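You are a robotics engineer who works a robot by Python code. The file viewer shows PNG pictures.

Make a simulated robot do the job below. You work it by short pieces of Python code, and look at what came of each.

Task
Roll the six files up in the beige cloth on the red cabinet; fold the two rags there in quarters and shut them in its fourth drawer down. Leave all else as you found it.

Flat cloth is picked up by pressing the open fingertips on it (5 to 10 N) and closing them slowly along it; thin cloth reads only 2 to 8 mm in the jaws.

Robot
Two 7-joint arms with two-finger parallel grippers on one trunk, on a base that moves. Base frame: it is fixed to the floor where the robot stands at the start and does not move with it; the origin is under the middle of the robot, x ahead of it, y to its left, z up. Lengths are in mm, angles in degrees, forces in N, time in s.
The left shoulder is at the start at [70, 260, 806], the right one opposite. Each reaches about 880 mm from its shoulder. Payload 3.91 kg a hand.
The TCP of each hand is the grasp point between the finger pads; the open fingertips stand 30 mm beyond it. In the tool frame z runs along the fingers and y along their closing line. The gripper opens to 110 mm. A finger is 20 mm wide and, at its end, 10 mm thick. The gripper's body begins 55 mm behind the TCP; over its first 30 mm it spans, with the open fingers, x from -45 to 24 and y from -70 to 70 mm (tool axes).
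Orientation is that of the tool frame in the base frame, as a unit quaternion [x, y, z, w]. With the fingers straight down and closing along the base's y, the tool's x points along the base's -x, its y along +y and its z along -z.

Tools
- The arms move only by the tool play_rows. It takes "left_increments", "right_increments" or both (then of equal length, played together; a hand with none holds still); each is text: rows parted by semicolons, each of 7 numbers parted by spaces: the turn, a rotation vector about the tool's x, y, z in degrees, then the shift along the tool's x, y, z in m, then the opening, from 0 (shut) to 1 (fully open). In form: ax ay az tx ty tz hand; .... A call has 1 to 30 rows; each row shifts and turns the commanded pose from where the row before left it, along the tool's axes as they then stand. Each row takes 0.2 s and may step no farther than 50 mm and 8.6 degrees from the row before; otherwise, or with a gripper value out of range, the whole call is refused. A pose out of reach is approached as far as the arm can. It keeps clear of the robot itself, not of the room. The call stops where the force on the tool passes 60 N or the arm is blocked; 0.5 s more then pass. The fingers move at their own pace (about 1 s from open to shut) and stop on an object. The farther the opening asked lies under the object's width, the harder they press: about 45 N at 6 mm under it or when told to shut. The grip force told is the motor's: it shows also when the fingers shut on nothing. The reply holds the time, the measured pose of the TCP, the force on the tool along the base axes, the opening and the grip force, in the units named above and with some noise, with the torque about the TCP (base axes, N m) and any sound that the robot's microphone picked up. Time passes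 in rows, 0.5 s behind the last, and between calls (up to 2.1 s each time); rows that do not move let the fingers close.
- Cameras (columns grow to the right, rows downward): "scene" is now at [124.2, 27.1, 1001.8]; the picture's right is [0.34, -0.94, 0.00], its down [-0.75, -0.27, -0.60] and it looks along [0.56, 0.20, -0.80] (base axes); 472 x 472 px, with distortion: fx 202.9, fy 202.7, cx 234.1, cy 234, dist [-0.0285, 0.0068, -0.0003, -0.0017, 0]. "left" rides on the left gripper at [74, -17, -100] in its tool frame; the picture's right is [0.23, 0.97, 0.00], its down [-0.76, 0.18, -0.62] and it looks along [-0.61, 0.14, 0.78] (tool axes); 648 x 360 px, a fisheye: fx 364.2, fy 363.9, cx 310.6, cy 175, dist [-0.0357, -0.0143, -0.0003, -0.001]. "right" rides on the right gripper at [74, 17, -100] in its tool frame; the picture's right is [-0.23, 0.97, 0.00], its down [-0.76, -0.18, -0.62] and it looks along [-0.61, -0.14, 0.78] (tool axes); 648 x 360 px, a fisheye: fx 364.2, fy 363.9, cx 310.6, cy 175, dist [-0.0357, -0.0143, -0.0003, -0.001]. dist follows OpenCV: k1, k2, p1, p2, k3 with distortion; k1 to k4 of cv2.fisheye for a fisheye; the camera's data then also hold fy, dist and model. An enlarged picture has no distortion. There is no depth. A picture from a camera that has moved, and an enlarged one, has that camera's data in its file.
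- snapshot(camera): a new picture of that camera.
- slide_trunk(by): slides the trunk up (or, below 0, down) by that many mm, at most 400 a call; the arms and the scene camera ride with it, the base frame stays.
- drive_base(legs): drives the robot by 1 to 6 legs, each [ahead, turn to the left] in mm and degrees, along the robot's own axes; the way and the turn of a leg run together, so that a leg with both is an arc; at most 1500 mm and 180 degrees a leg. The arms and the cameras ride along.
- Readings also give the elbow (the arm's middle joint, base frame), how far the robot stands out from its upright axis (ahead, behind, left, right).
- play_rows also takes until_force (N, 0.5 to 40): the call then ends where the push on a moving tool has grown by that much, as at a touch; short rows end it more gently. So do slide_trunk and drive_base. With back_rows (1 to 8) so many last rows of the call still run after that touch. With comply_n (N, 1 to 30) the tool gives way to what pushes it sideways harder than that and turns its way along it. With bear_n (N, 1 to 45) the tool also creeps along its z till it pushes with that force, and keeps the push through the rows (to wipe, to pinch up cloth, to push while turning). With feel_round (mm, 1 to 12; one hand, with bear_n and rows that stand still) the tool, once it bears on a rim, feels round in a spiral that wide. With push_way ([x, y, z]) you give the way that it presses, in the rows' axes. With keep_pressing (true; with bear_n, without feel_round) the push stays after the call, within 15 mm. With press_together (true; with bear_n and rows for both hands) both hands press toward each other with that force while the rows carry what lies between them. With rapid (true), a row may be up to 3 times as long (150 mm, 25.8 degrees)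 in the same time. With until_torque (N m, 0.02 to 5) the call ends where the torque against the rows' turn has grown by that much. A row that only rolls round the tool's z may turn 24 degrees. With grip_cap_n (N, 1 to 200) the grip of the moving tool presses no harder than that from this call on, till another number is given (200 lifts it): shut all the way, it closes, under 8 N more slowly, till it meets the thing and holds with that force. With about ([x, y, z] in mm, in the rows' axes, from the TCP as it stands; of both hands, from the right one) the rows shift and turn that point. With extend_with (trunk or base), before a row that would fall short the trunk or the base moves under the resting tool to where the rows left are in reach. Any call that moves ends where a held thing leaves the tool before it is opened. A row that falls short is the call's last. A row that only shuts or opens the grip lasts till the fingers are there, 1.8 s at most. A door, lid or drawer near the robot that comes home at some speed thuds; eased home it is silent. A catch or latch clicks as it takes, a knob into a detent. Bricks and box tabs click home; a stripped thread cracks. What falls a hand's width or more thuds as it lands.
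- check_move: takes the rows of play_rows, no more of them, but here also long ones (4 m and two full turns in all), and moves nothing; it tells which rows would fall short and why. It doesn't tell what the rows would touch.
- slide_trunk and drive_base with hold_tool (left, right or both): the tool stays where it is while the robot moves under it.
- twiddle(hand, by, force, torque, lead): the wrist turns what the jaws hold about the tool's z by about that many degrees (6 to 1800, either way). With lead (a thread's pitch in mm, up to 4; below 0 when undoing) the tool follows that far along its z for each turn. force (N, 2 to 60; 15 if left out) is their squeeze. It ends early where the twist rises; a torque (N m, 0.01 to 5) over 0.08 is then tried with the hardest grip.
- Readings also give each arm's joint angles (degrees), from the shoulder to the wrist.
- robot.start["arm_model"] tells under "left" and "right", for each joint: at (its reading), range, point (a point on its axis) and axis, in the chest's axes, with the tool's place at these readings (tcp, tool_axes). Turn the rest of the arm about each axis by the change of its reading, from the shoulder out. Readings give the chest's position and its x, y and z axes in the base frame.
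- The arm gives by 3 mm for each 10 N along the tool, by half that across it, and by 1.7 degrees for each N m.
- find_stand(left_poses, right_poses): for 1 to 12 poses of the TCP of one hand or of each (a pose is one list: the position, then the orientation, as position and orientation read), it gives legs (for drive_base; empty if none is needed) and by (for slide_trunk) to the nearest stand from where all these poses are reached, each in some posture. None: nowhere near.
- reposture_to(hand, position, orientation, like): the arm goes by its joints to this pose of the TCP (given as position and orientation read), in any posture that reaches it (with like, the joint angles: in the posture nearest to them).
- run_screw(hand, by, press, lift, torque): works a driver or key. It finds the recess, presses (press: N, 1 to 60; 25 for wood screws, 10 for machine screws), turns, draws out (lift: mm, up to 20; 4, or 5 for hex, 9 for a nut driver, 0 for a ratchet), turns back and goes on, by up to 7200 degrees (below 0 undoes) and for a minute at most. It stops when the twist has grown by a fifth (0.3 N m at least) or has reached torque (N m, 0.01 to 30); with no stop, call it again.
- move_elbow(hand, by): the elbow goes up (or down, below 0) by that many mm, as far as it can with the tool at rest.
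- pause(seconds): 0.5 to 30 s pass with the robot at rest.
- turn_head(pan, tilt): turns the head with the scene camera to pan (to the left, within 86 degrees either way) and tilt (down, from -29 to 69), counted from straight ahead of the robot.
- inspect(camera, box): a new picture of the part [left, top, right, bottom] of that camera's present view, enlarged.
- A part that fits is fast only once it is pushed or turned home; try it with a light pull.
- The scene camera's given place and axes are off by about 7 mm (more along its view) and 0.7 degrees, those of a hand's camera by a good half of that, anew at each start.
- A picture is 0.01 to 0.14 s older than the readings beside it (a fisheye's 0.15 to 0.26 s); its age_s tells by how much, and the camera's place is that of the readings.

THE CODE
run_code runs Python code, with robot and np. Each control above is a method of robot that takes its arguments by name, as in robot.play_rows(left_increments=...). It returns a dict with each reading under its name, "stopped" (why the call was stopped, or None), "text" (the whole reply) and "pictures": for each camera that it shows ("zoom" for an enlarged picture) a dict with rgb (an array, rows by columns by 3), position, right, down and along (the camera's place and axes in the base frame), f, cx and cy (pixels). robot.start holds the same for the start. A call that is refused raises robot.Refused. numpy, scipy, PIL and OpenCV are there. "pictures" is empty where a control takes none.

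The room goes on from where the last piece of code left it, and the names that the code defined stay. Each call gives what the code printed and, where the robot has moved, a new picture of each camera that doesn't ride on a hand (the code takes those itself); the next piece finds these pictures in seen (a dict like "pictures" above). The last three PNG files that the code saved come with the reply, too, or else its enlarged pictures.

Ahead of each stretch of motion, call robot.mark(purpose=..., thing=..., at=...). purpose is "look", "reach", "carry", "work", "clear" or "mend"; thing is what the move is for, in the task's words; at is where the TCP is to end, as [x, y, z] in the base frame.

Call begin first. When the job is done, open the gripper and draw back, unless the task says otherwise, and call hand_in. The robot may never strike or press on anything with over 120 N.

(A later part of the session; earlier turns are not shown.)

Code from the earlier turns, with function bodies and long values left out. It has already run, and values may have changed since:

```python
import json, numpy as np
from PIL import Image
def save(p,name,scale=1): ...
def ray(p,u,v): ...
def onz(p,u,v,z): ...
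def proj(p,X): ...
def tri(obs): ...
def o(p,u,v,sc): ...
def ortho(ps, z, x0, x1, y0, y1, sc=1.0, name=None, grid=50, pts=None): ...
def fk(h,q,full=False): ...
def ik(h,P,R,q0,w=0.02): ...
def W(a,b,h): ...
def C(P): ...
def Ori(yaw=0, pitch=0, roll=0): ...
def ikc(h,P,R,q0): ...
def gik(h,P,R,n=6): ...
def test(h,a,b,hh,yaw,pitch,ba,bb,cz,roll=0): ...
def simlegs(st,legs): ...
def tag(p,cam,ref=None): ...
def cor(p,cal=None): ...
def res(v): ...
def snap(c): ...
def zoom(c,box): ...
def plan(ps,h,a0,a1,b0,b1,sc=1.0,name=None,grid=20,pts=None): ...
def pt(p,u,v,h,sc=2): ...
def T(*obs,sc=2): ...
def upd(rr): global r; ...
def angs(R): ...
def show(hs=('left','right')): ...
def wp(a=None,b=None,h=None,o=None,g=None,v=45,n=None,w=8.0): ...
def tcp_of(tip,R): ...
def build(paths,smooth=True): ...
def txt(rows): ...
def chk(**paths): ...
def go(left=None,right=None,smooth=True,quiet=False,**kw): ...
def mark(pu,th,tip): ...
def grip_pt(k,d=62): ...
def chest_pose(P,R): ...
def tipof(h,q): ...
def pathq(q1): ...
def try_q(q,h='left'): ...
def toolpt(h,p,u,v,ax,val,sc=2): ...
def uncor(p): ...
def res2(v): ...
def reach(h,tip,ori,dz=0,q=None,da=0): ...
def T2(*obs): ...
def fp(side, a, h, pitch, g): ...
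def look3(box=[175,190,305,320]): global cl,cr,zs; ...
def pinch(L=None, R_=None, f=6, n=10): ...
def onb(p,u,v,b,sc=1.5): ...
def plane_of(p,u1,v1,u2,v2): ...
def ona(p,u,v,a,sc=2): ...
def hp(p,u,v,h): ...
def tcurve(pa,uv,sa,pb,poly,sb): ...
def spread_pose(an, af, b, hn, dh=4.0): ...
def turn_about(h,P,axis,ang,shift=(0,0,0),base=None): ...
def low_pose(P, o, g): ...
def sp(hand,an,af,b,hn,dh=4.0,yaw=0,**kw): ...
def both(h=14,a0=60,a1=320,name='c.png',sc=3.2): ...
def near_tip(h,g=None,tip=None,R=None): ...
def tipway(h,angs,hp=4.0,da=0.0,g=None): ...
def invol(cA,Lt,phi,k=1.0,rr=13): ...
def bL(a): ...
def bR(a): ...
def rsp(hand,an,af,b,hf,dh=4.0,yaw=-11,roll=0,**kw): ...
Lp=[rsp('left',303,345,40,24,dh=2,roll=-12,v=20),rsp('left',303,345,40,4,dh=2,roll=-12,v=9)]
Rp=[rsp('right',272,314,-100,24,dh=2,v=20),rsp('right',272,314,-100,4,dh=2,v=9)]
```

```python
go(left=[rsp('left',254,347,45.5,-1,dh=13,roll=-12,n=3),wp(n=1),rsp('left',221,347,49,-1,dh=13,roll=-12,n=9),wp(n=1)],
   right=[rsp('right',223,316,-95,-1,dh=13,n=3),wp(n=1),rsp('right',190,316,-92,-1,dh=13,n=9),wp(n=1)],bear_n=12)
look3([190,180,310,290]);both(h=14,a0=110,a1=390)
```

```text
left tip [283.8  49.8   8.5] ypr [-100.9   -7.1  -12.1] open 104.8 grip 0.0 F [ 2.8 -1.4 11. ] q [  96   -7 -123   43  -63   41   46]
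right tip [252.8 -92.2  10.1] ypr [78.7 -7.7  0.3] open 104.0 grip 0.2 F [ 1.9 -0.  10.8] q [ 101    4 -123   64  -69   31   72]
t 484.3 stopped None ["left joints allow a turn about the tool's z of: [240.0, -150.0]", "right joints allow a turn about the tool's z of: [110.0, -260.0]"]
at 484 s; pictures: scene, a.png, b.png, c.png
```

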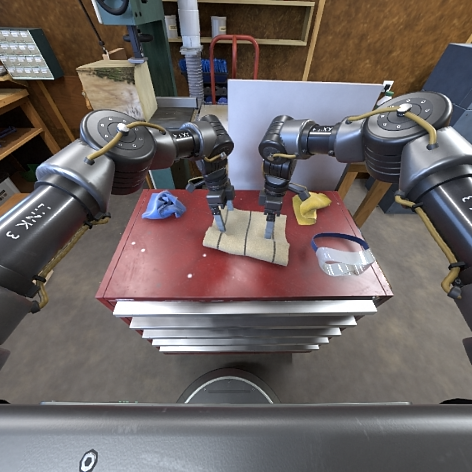

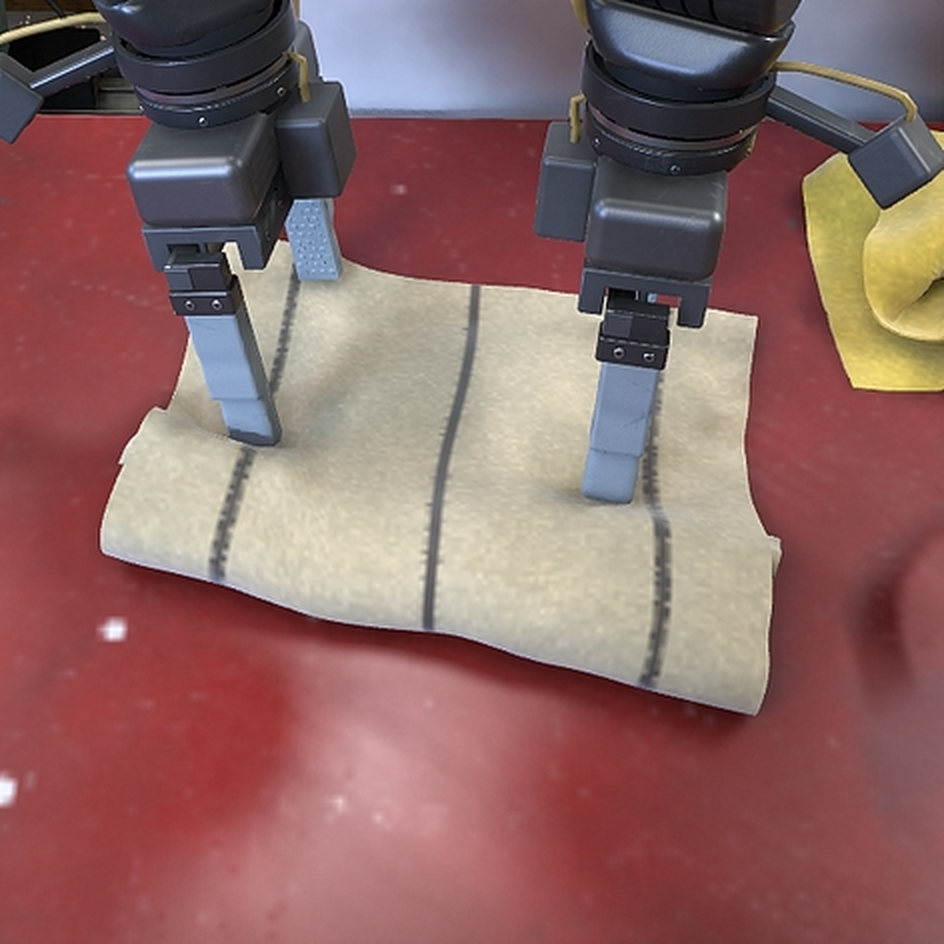

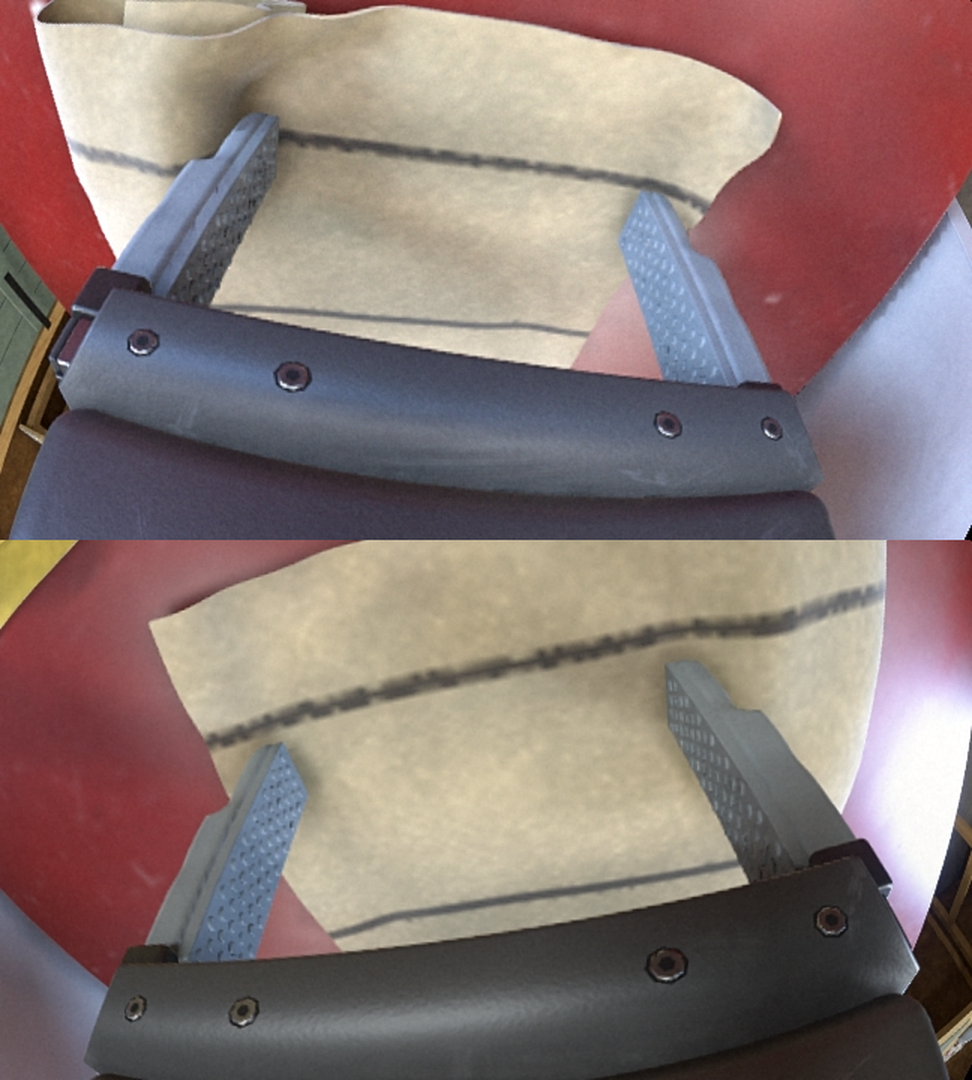

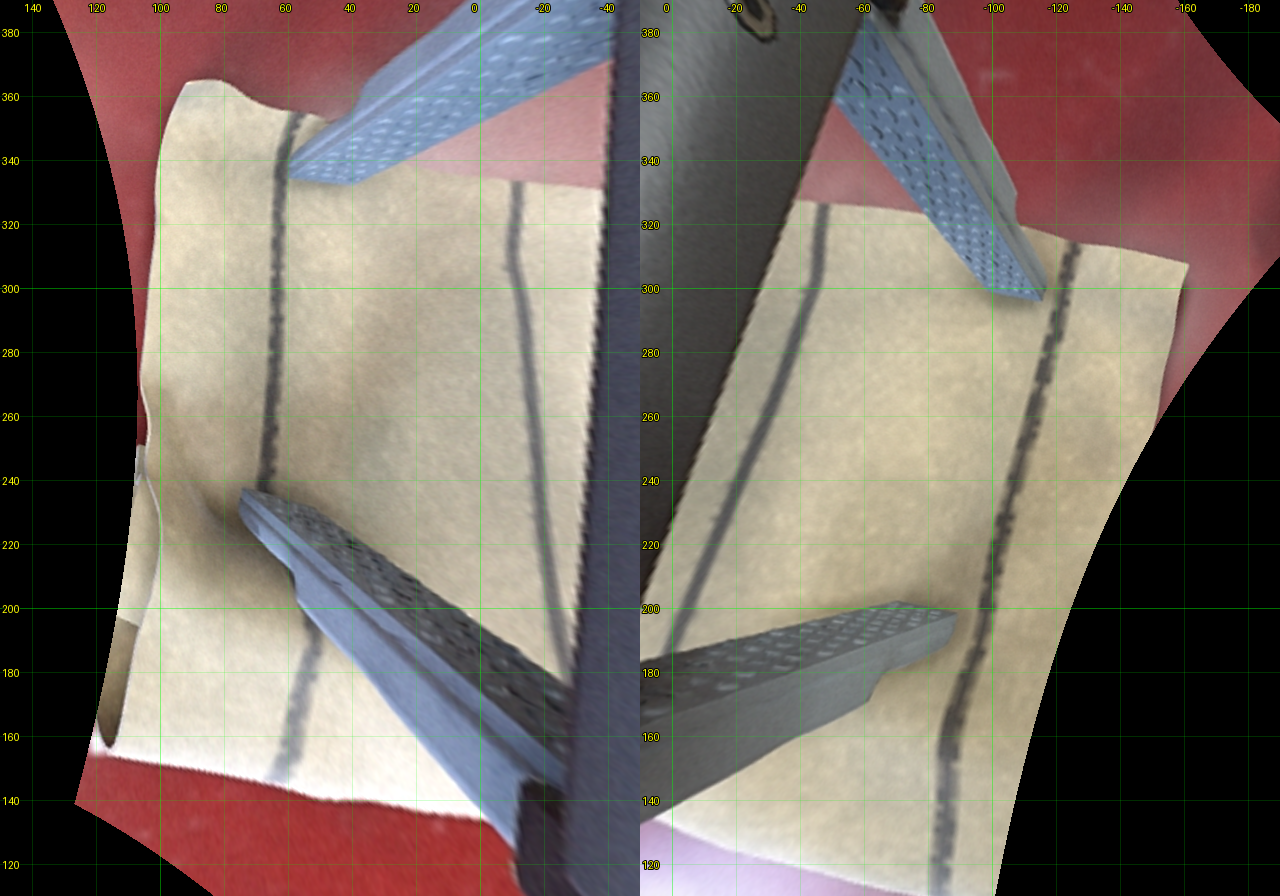

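```python
mark('work','beige cloth: pinch the back of the roll',(250,50,4))
def pose2(hand,an,g,b,hn,hf,yaw=-12,roll=0,**kw):
    p=np.degrees(np.arcsin((hf-hn)/(10+g)))
    return wp(an+10+g/2,b,(hn+hf)/2+10*abs(np.sin(np.radians(roll))),o=((-90 if hand=='left' else 90)+yaw,p,roll),g=g,**kw)
Lp=[pose2('left',225,100,50,17,15,roll=-8,n=2),pose2('left',225,36,52,17,16,roll=0,n=5),pose2('left',224,34,52,7,4,v=6)]
Rp=[pose2('right',194,100,-92,18,15,n=2),pose2('right',194,36,-89,18,16,n=5),pose2('right',193,34,-89,7,4,v=6)]
go(left=Lp,right=Rp)
go(left=[wp(n=3)],right=[wp(n=3)],bear_n=7)
look3([190,180,310,290]);both(h=6,a0=110,a1=390)
```

```text
left tip [249.4  52.5   3.6] ypr [-102.1   -4.2    0.2] open 33.2 grip 0.0 F [ 0.8 -0.2  7.4] q [  98   -9 -120   54  -70   29   52]
right tip [218.8 -89.6   3.4] ypr [78.1 -4.1 -0.2] open 32.8 grip 0.1 F [ 0.9 -0.2  7.8] q [ 101   10 -117   81  -68   19   83]
t 486.7 stopped None ["left joints allow a turn about the tool's z of: [250.0, -130.0]", "right joints allow a turn about the tool's z of: [90.0, -270.0]"]
left tip [249.4  52.5   3.6] ypr [-102.1   -4.2    0.2] open 33.2 grip 0.0 F [0.7 0.2 7.1] q [  98   -9 -120   54  -70   29   52]
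right tip [218.9 -89.5   3.4] ypr [78.1 -4.2 -0.1] open 32.8 grip 0.0 F [ 0.1 -0.   5.9] q [ 101   10 -117   81  -68   19   83]
t 487.5 stopped None ["left joints allow a turn about the tool's z of: [250.0, -130.0]", "right joints allow a turn about the tool's z of: [90.0, -270.0]"]
at 488 s; pictures: scene, a.png, b.png, c.png
```

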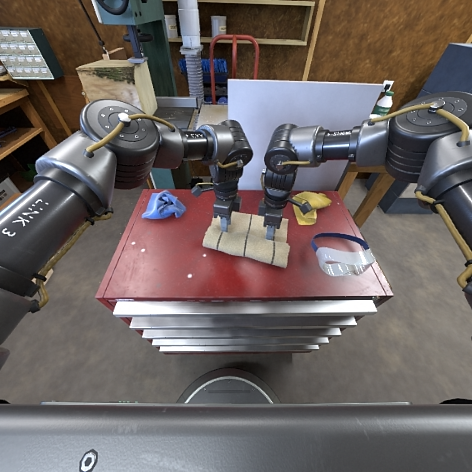

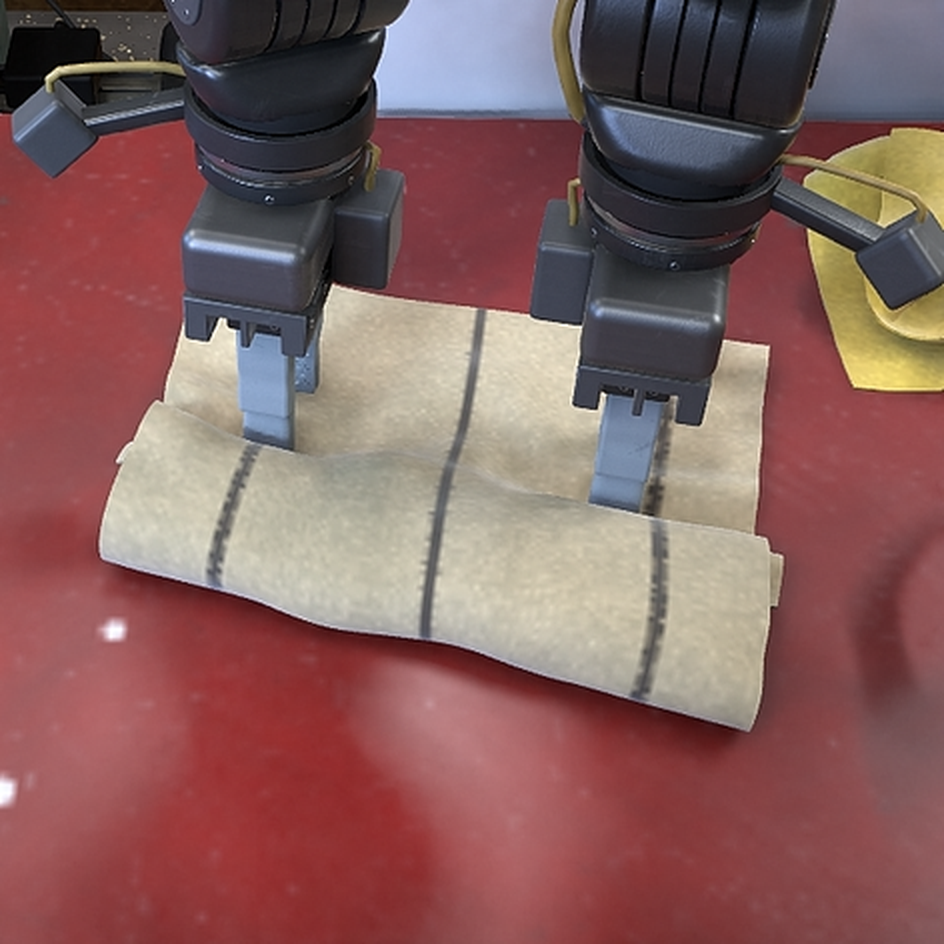

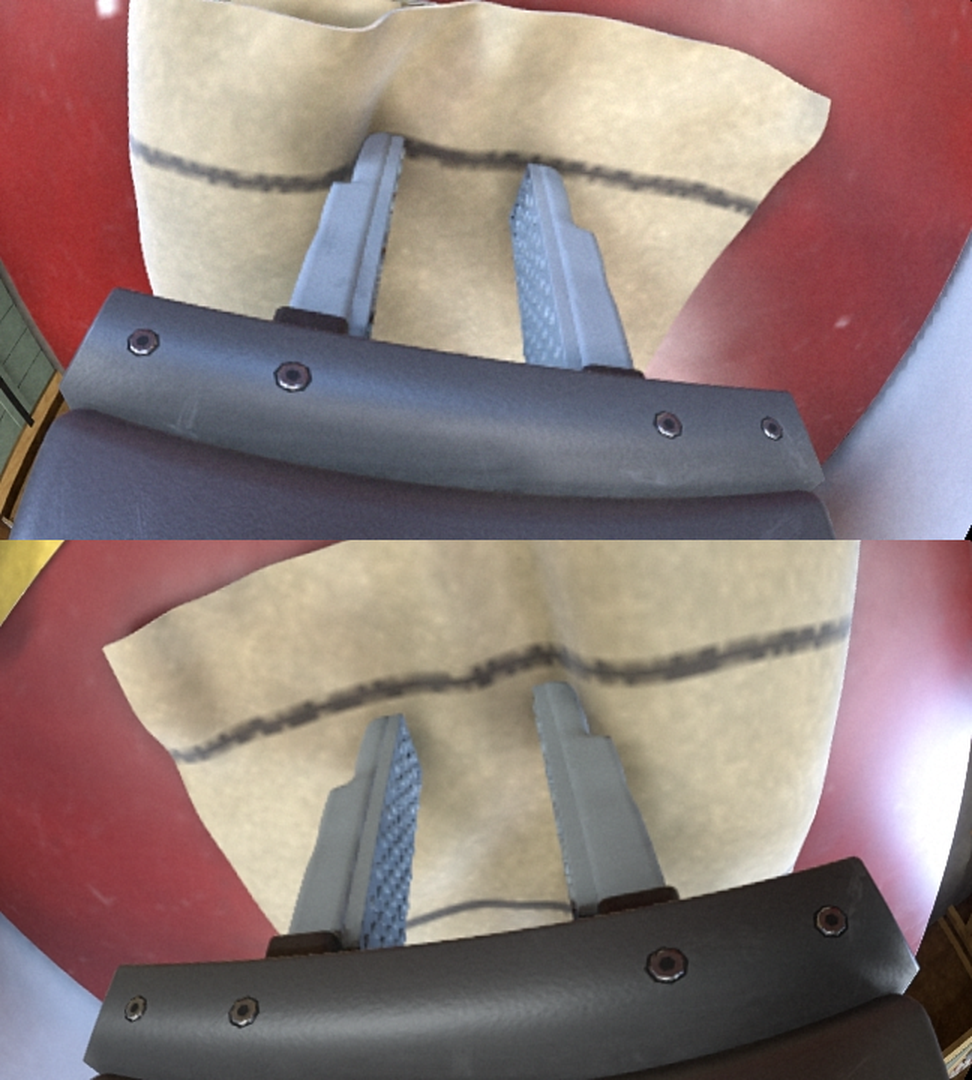

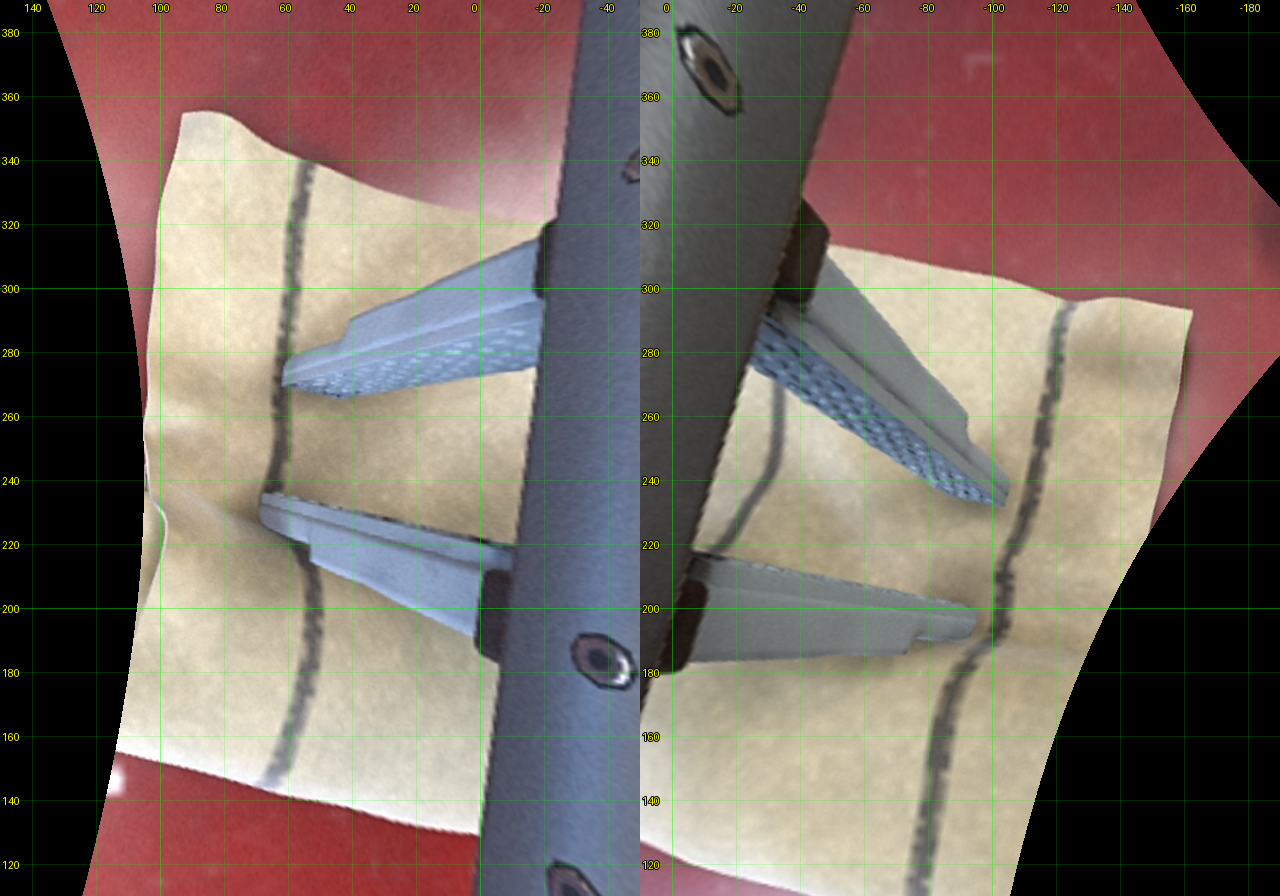

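```python
go(left=[wp(234,55.7,3.6,o=(-102,-9),g=0,n=10),wp(n=2)],right=[wp(203.5,-86.3,3.4,o=(78,-9),g=0,n=10),wp(n=2)],bear_n=8)
look3([190,180,310,290])
```

```text
left tip [234.4  56.    3.4] ypr [-102.2   -9.    -0. ] open 1.8 grip 44.7 F [ 2.  -0.4  9.2] q [  98  -10 -121   53  -73   34   50]
right tip [204.2 -86.3   3.2] ypr [77.9 -8.6 -0. ] open 1.8 grip 45.1 F [1.  0.7 5.7] q [ 101    9 -117   79  -70   23   82]
t 490.2 stopped None ["left joints allow a turn about the tool's z of: [240.0, -130.0]", "right joints allow a turn about the tool's z of: [90.0, -270.0]"]
at 490 s; pictures: scene, a.png, b.png
```

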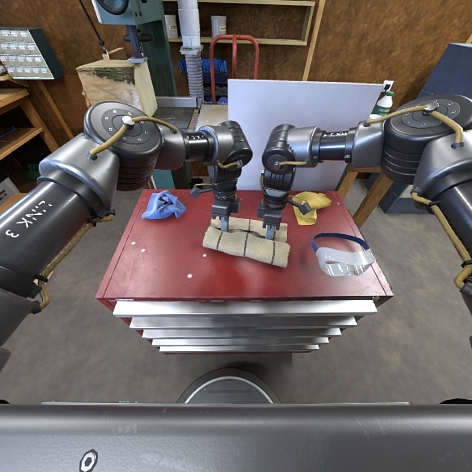

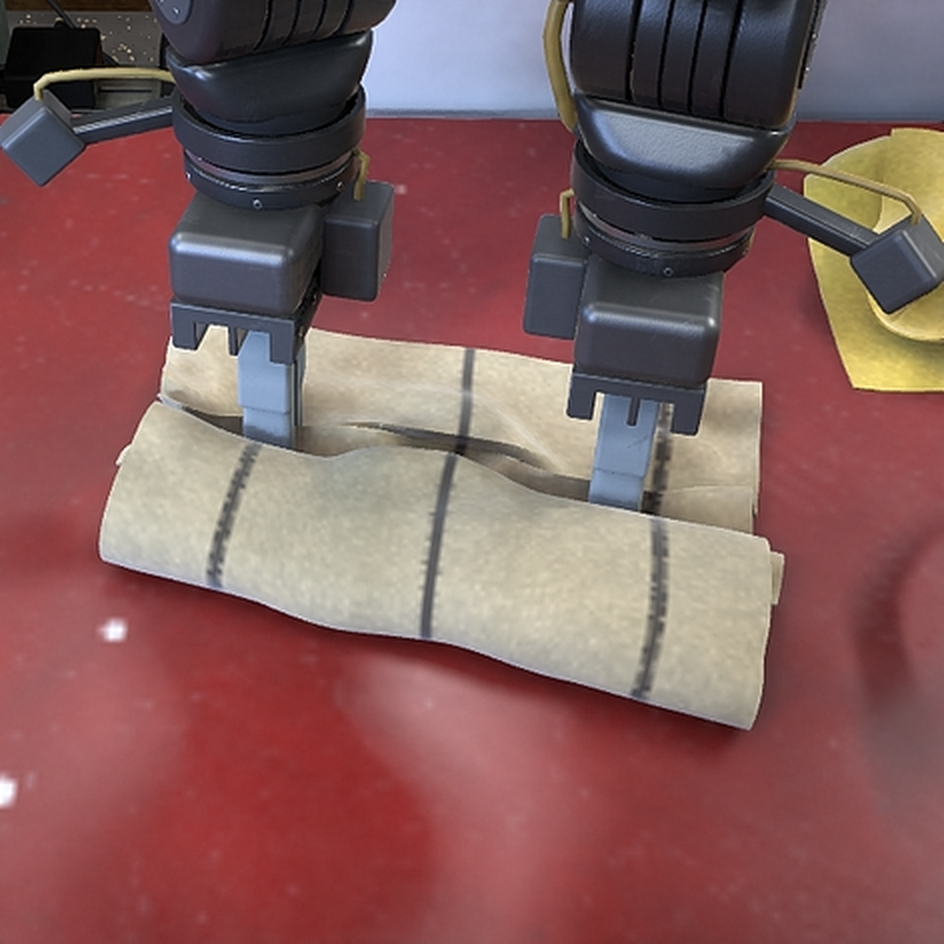

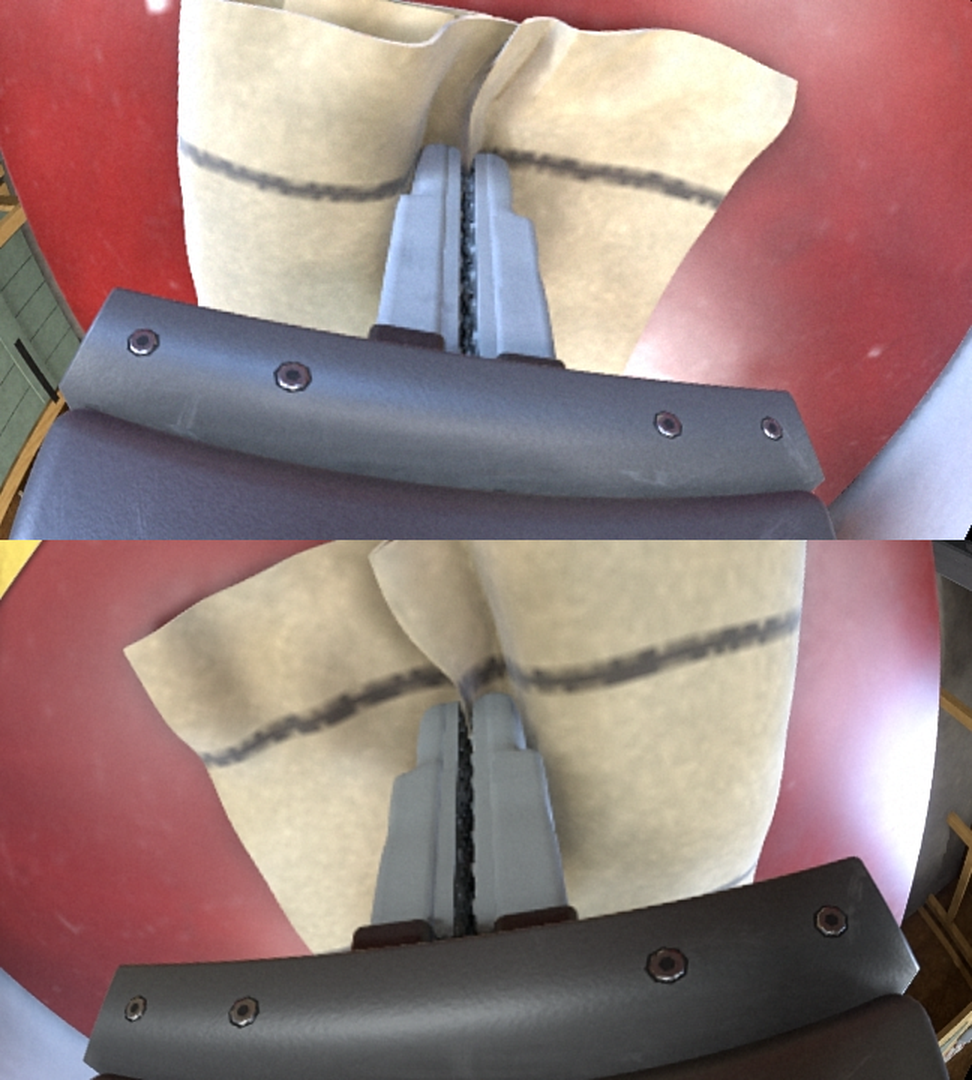

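```python
z1a=zoom('left',[100,0,400,150]);z2a=zoom('right',[220,0,560,150])
mark('work','beige cloth: roll it over toward me',(120,70,10))
go(left=[wp(230,57,30,o=(-102,-4),v=9)],right=[wp(200,-85,30,o=(78,-4),v=9)])
look3([190,180,310,290])
z1=zoom('left',[100,0,400,150]);z2=zoom('right',[220,0,560,150])
Image.fromarray(np.vstack([np.hstack([z1a['rgb'],z2a['rgb']])[100:500],np.hstack([z1['rgb'],z2['rgb']])[100:500]])).save('c.png')
```

```text
left tip [229.6  57.8  26.6] ypr [-101.7   -4.6    0.1] open 1.8 grip 44.9 F [-0.1 -0.5  0. ] q [ 102   -5 -118   65  -70   27   59]
right tip [199.5 -84.3  27. ] ypr [78.1 -4.7  0. ] open 1.8 grip 45.1 F [-0.6  0.9 -0.4] q [ 103   11 -114   87  -70   19   87]
t 491.4 stopped None ["left joints allow a turn about the tool's z of: [250.0, -120.0]", "right joints allow a turn about the tool's z of: [90.0, -270.0]"]
at 491 s; pictures: scene, a.png, b.png, c.png
```

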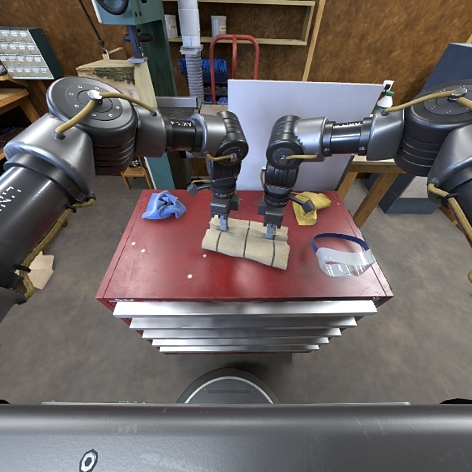

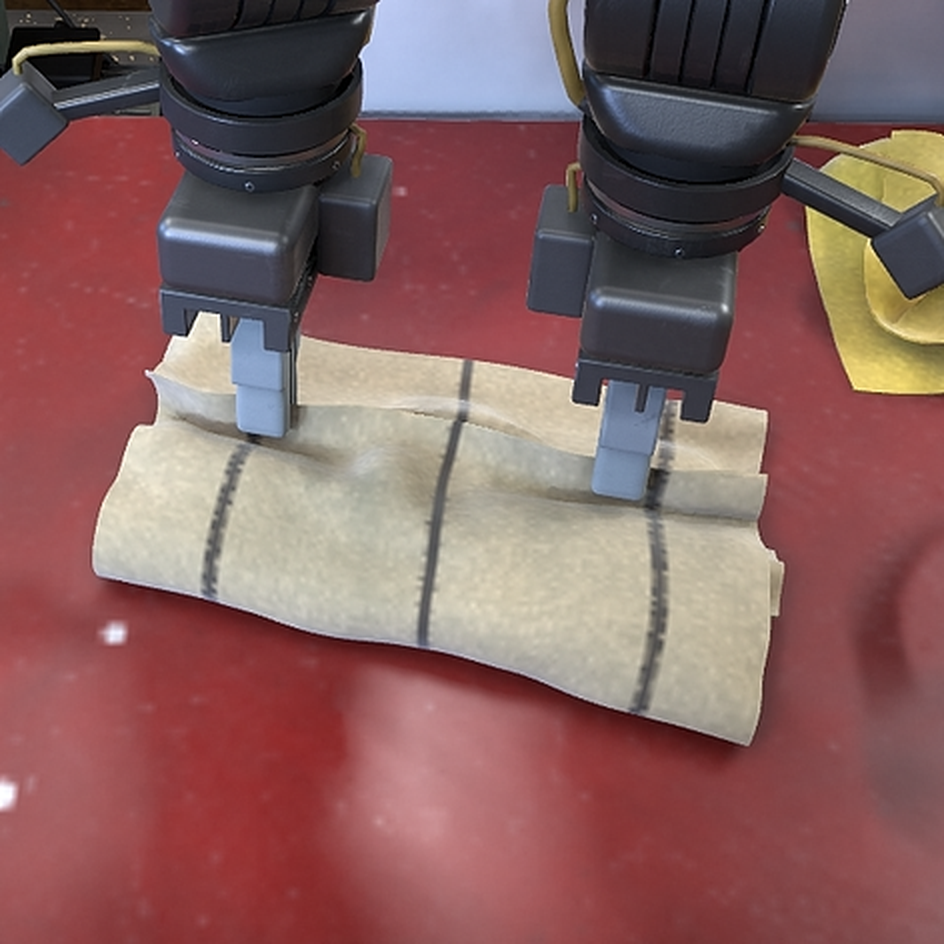

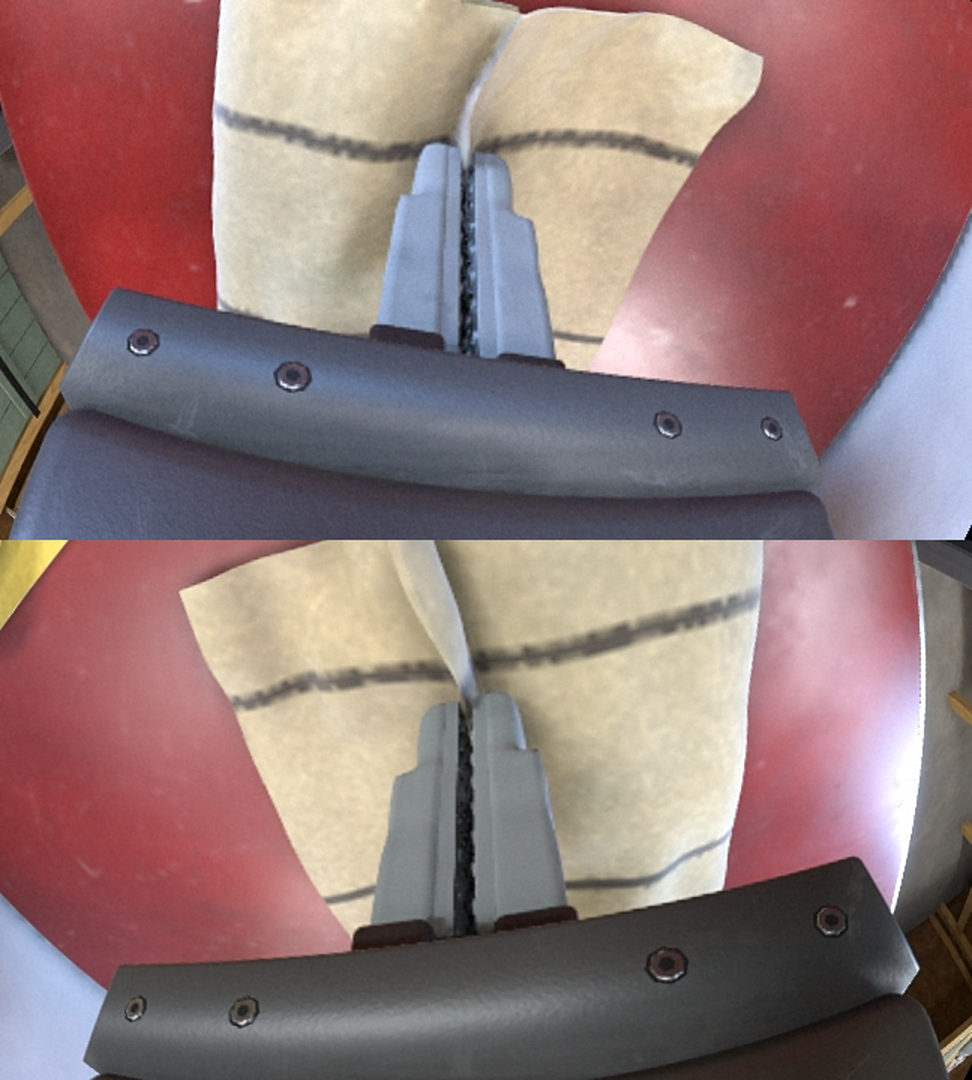

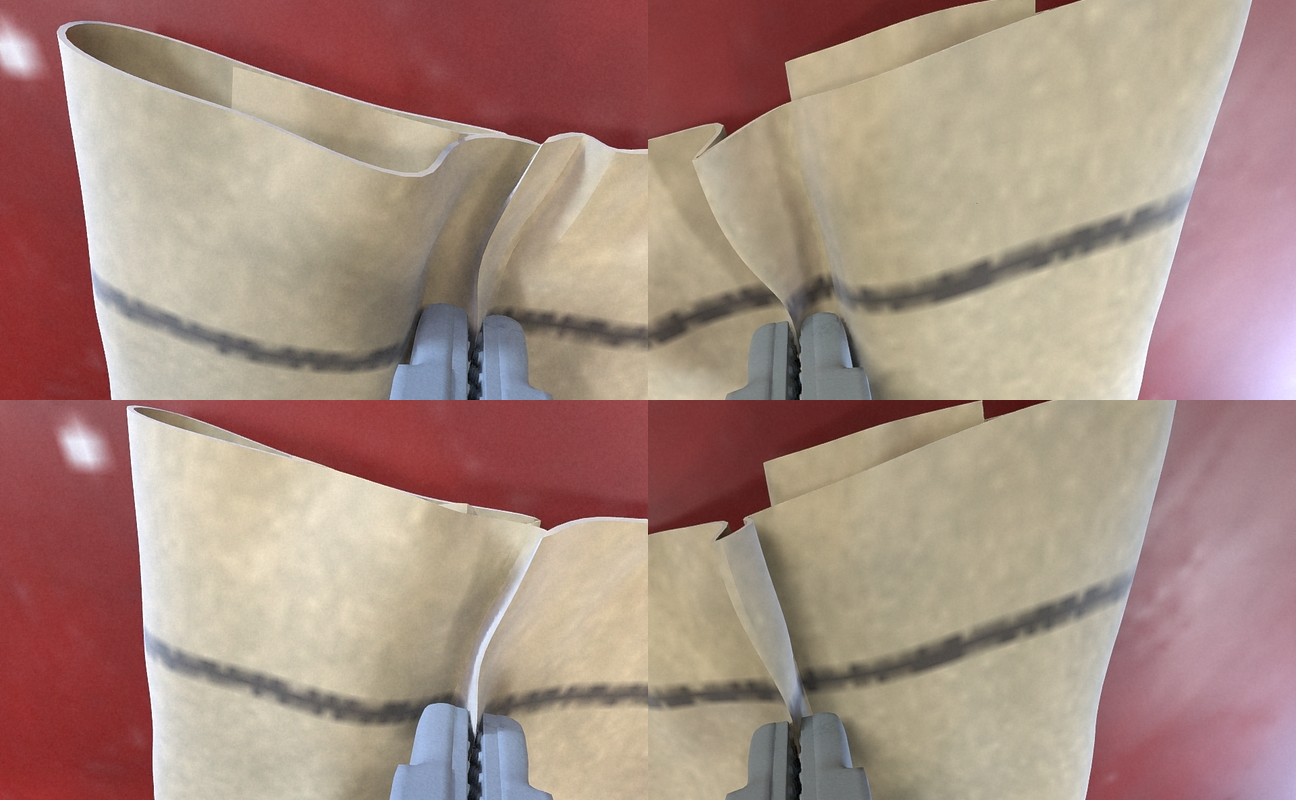

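```python
mark('carry','beige cloth: draw the bundle back and square',(283,55,22))
go(left=[wp(250,56,24,o=(-99,-4),v=10),wp(284,55,22,o=(-92,-2),v=10)],right=[wp(232,-87,24,o=(81,-4),v=10),wp(284,-91,22,o=(88,-2),v=10)])
look3([190,180,310,290]);both(h=12,a0=130,a1=410)
```

```text
left tip [283.8  54.2  22.1] ypr [-92.1  -2.   -0. ] open 1.8 grip 45.5 F [-0.1 -0.3  0.3] q [  99  -13 -125   44  -70   34   57]
right tip [284.5 -92.   22. ] ypr [88.2 -2.  -0.3] open 1.8 grip 45.5 F [-1.4  1.1 -0.2] q [ 102    4 -123   62  -68   27   62]
t 493.9 stopped None ["left joints allow a turn about the tool's z of: [250.0, 0.0]", "right joints allow a turn about the tool's z of: [120.0, -250.0]"]
at 494 s; pictures: scene, a.png, b.png, c.png
```

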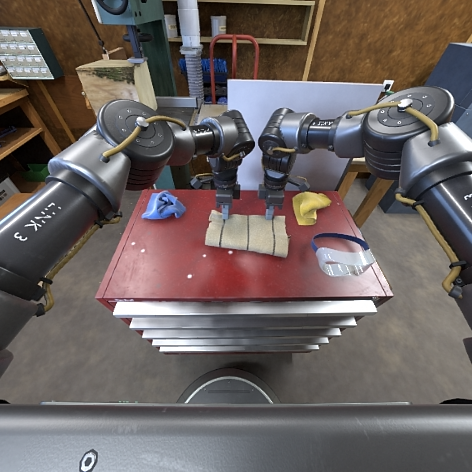

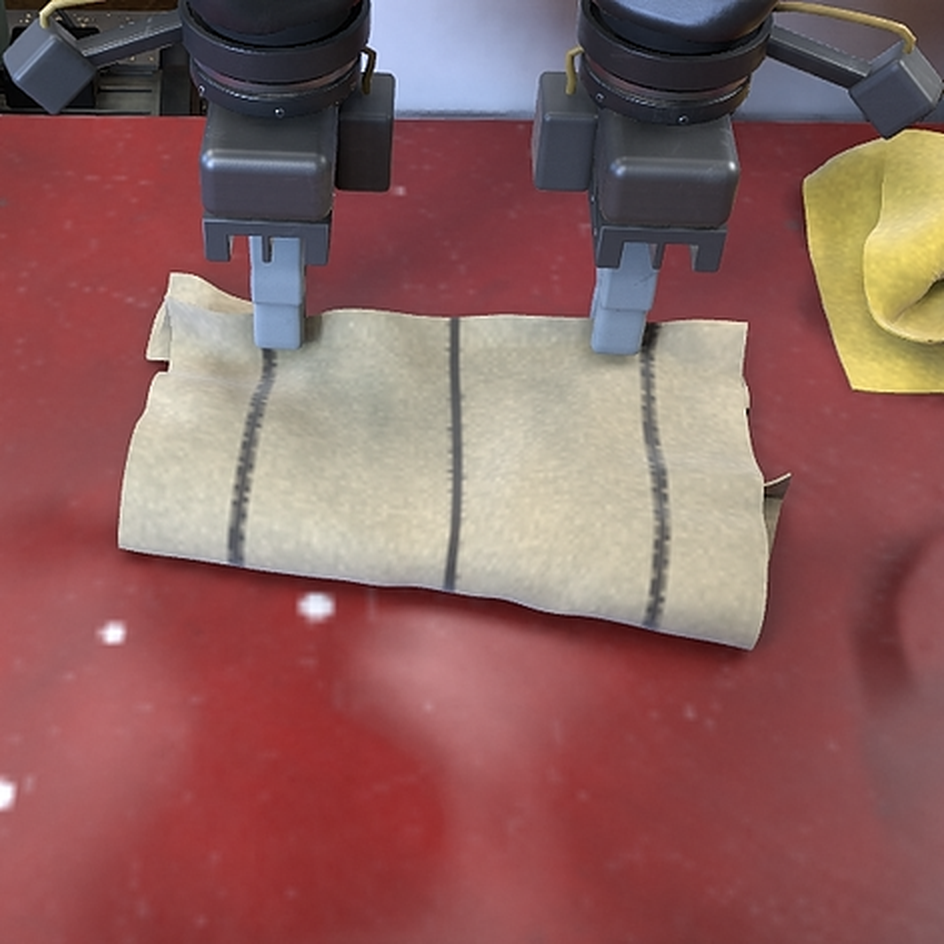

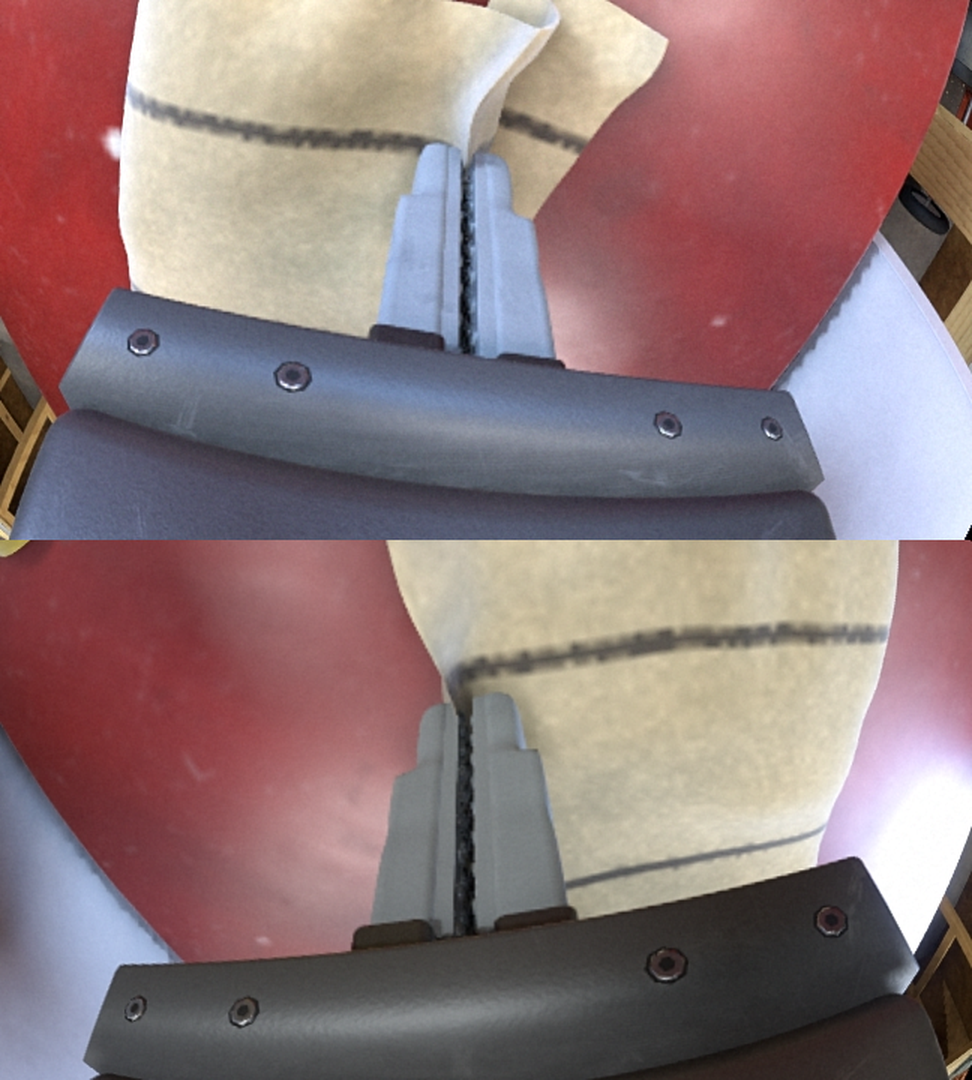

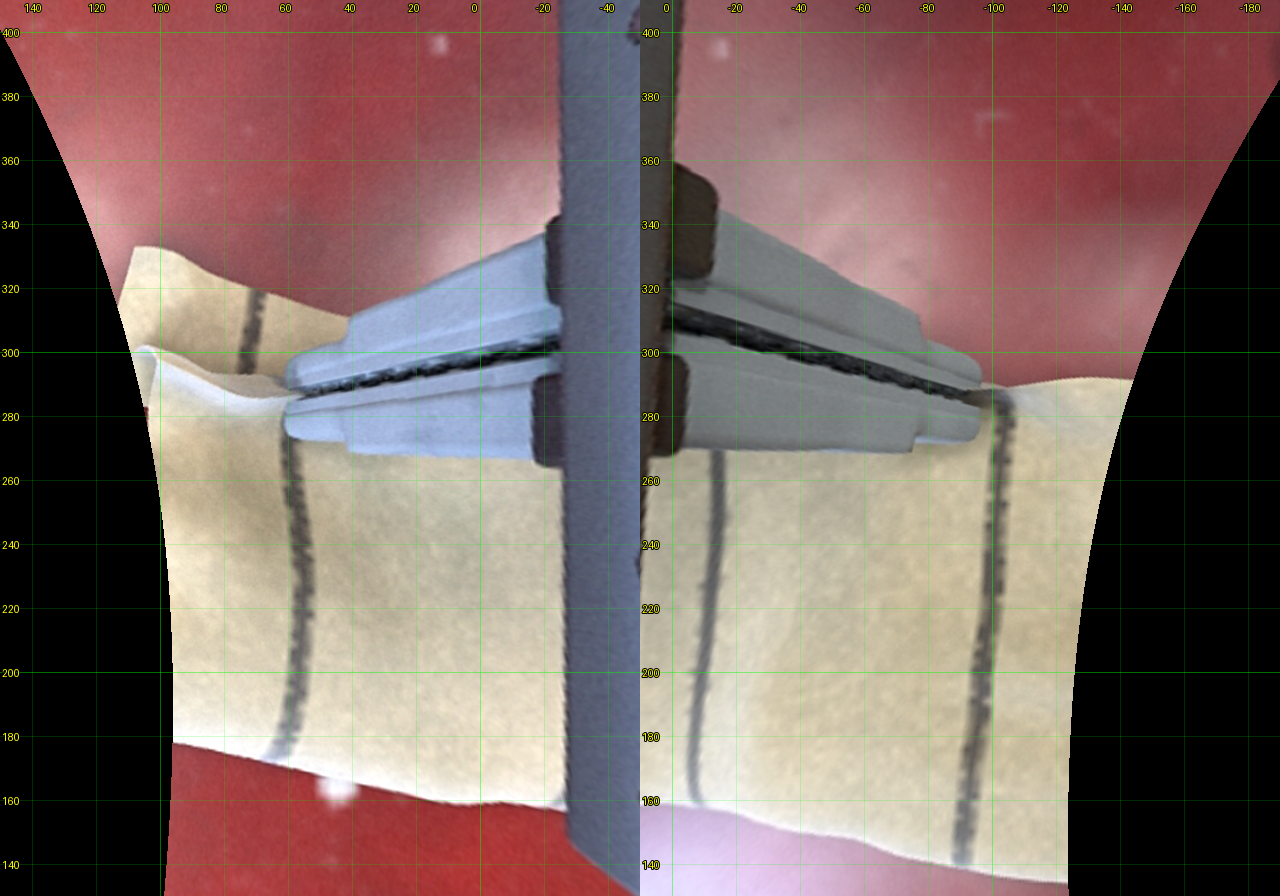

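```python
z1=zoom('left',[80,0,440,110]);z2=zoom('right',[220,0,600,110])
save(z1,'a.png',1.5);save(z2,'b.png',1.5)
zs=zoom('scene',[255,205,300,265]);save(zs,'c.png',1.6)
```

```text
at 494 s; pictures: a.png, b.png, c.png
```

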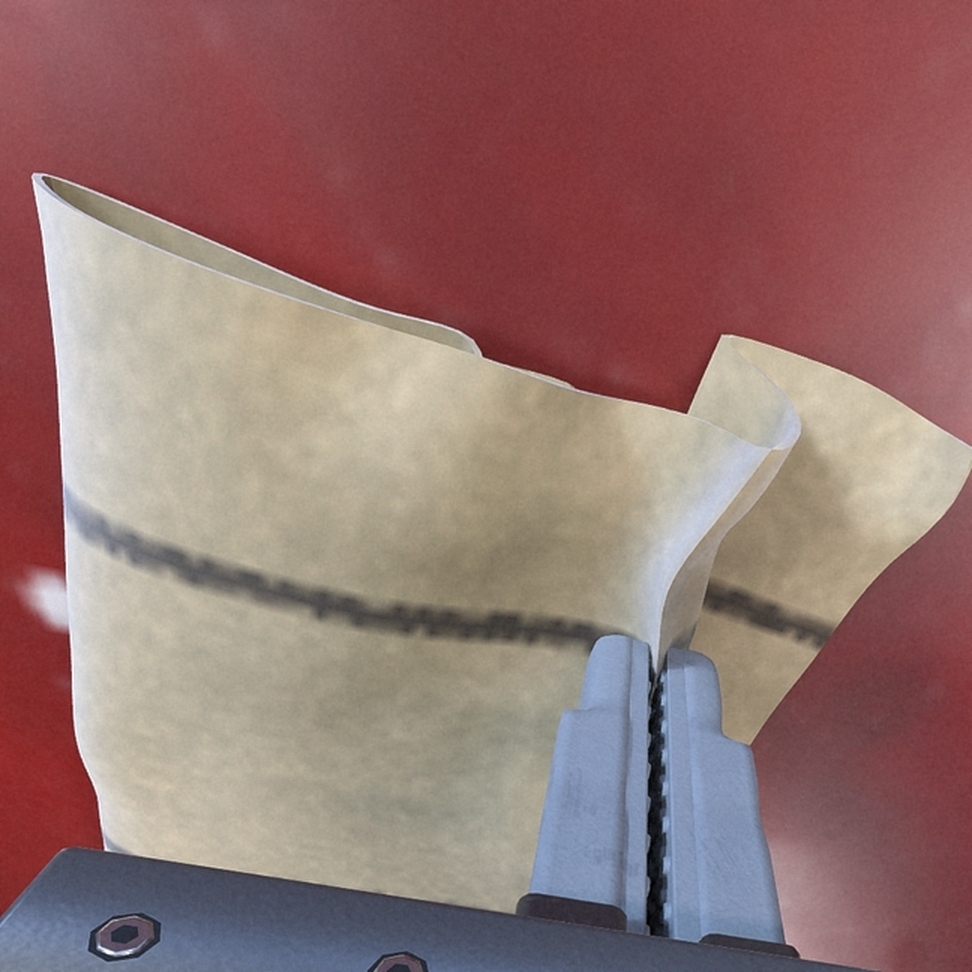

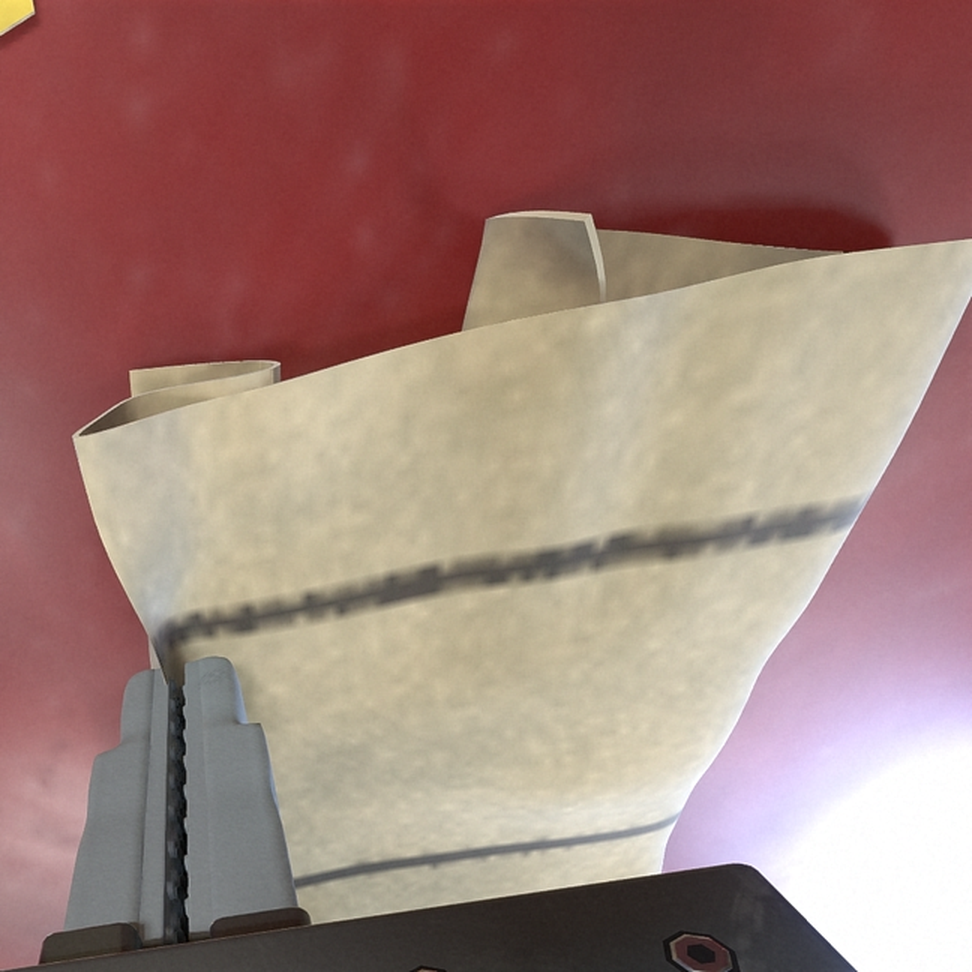

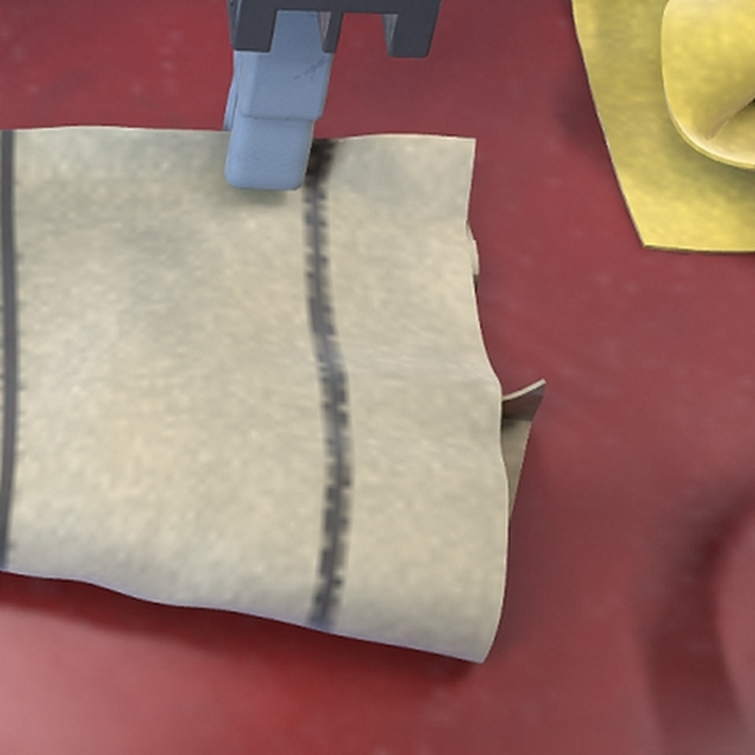

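```python
mark('clear','beige cloth: lay the outer layer down',(272,48,8))
Lp=[wp(272,48,9,o=(-94,-4),v=9),wp(284,47,9,g=28,n=3),wp(282,52,45,v=20)]
Rp=[wp(262,-104,9,o=(86,-4),v=9),wp(274,-105,9,g=28,n=3),wp(272,-108,45,v=20)]
go(left=Lp,right=Rp,quiet=True)
mark('reach','beige cloth: back wall of the roll at its ends',(250,110,8))
Lp=[wp(250,128,52,o=(-97,0,-22),g=30,v=25)];Rp=[wp(215,-168,62,o=(83,0,22),g=30,v=25)]
chk(left=Lp,right=Rp);go(left=Lp,right=Rp)
look3([190,180,310,290])
z1=zoom('left',[150,0,480,200]);z2=zoom('right',[150,0,480,200])
Image.fromarray(np.hstack([z1['rgb'],z2['rgb']])).save('c.png')
```

```text
{'left': 4, 'right': 4}
every row is in reach
left tip [250.3 128.1  51.7] ypr [-96.8   0.3 -22. ] open 30.8 grip 0.1 F [ 0.4 -0.3 -0.1] q [  98   22 -103   83  -61   18   58]
right tip [ 215.1 -168.    62.5] ypr [82.6 -0.1 21.9] open 30.8 grip 0.1 F [-0.8  1.1  0.1] q [ 104   38 -110   96  -58   20   70]
t 498.0 stopped None ["left joints allow a turn about the tool's z of: [250.0, -120.0]", "right joints allow a turn about the tool's z of: [110.0, -250.0]"]
at 498 s; pictures: scene, a.png, b.png, c.png
```

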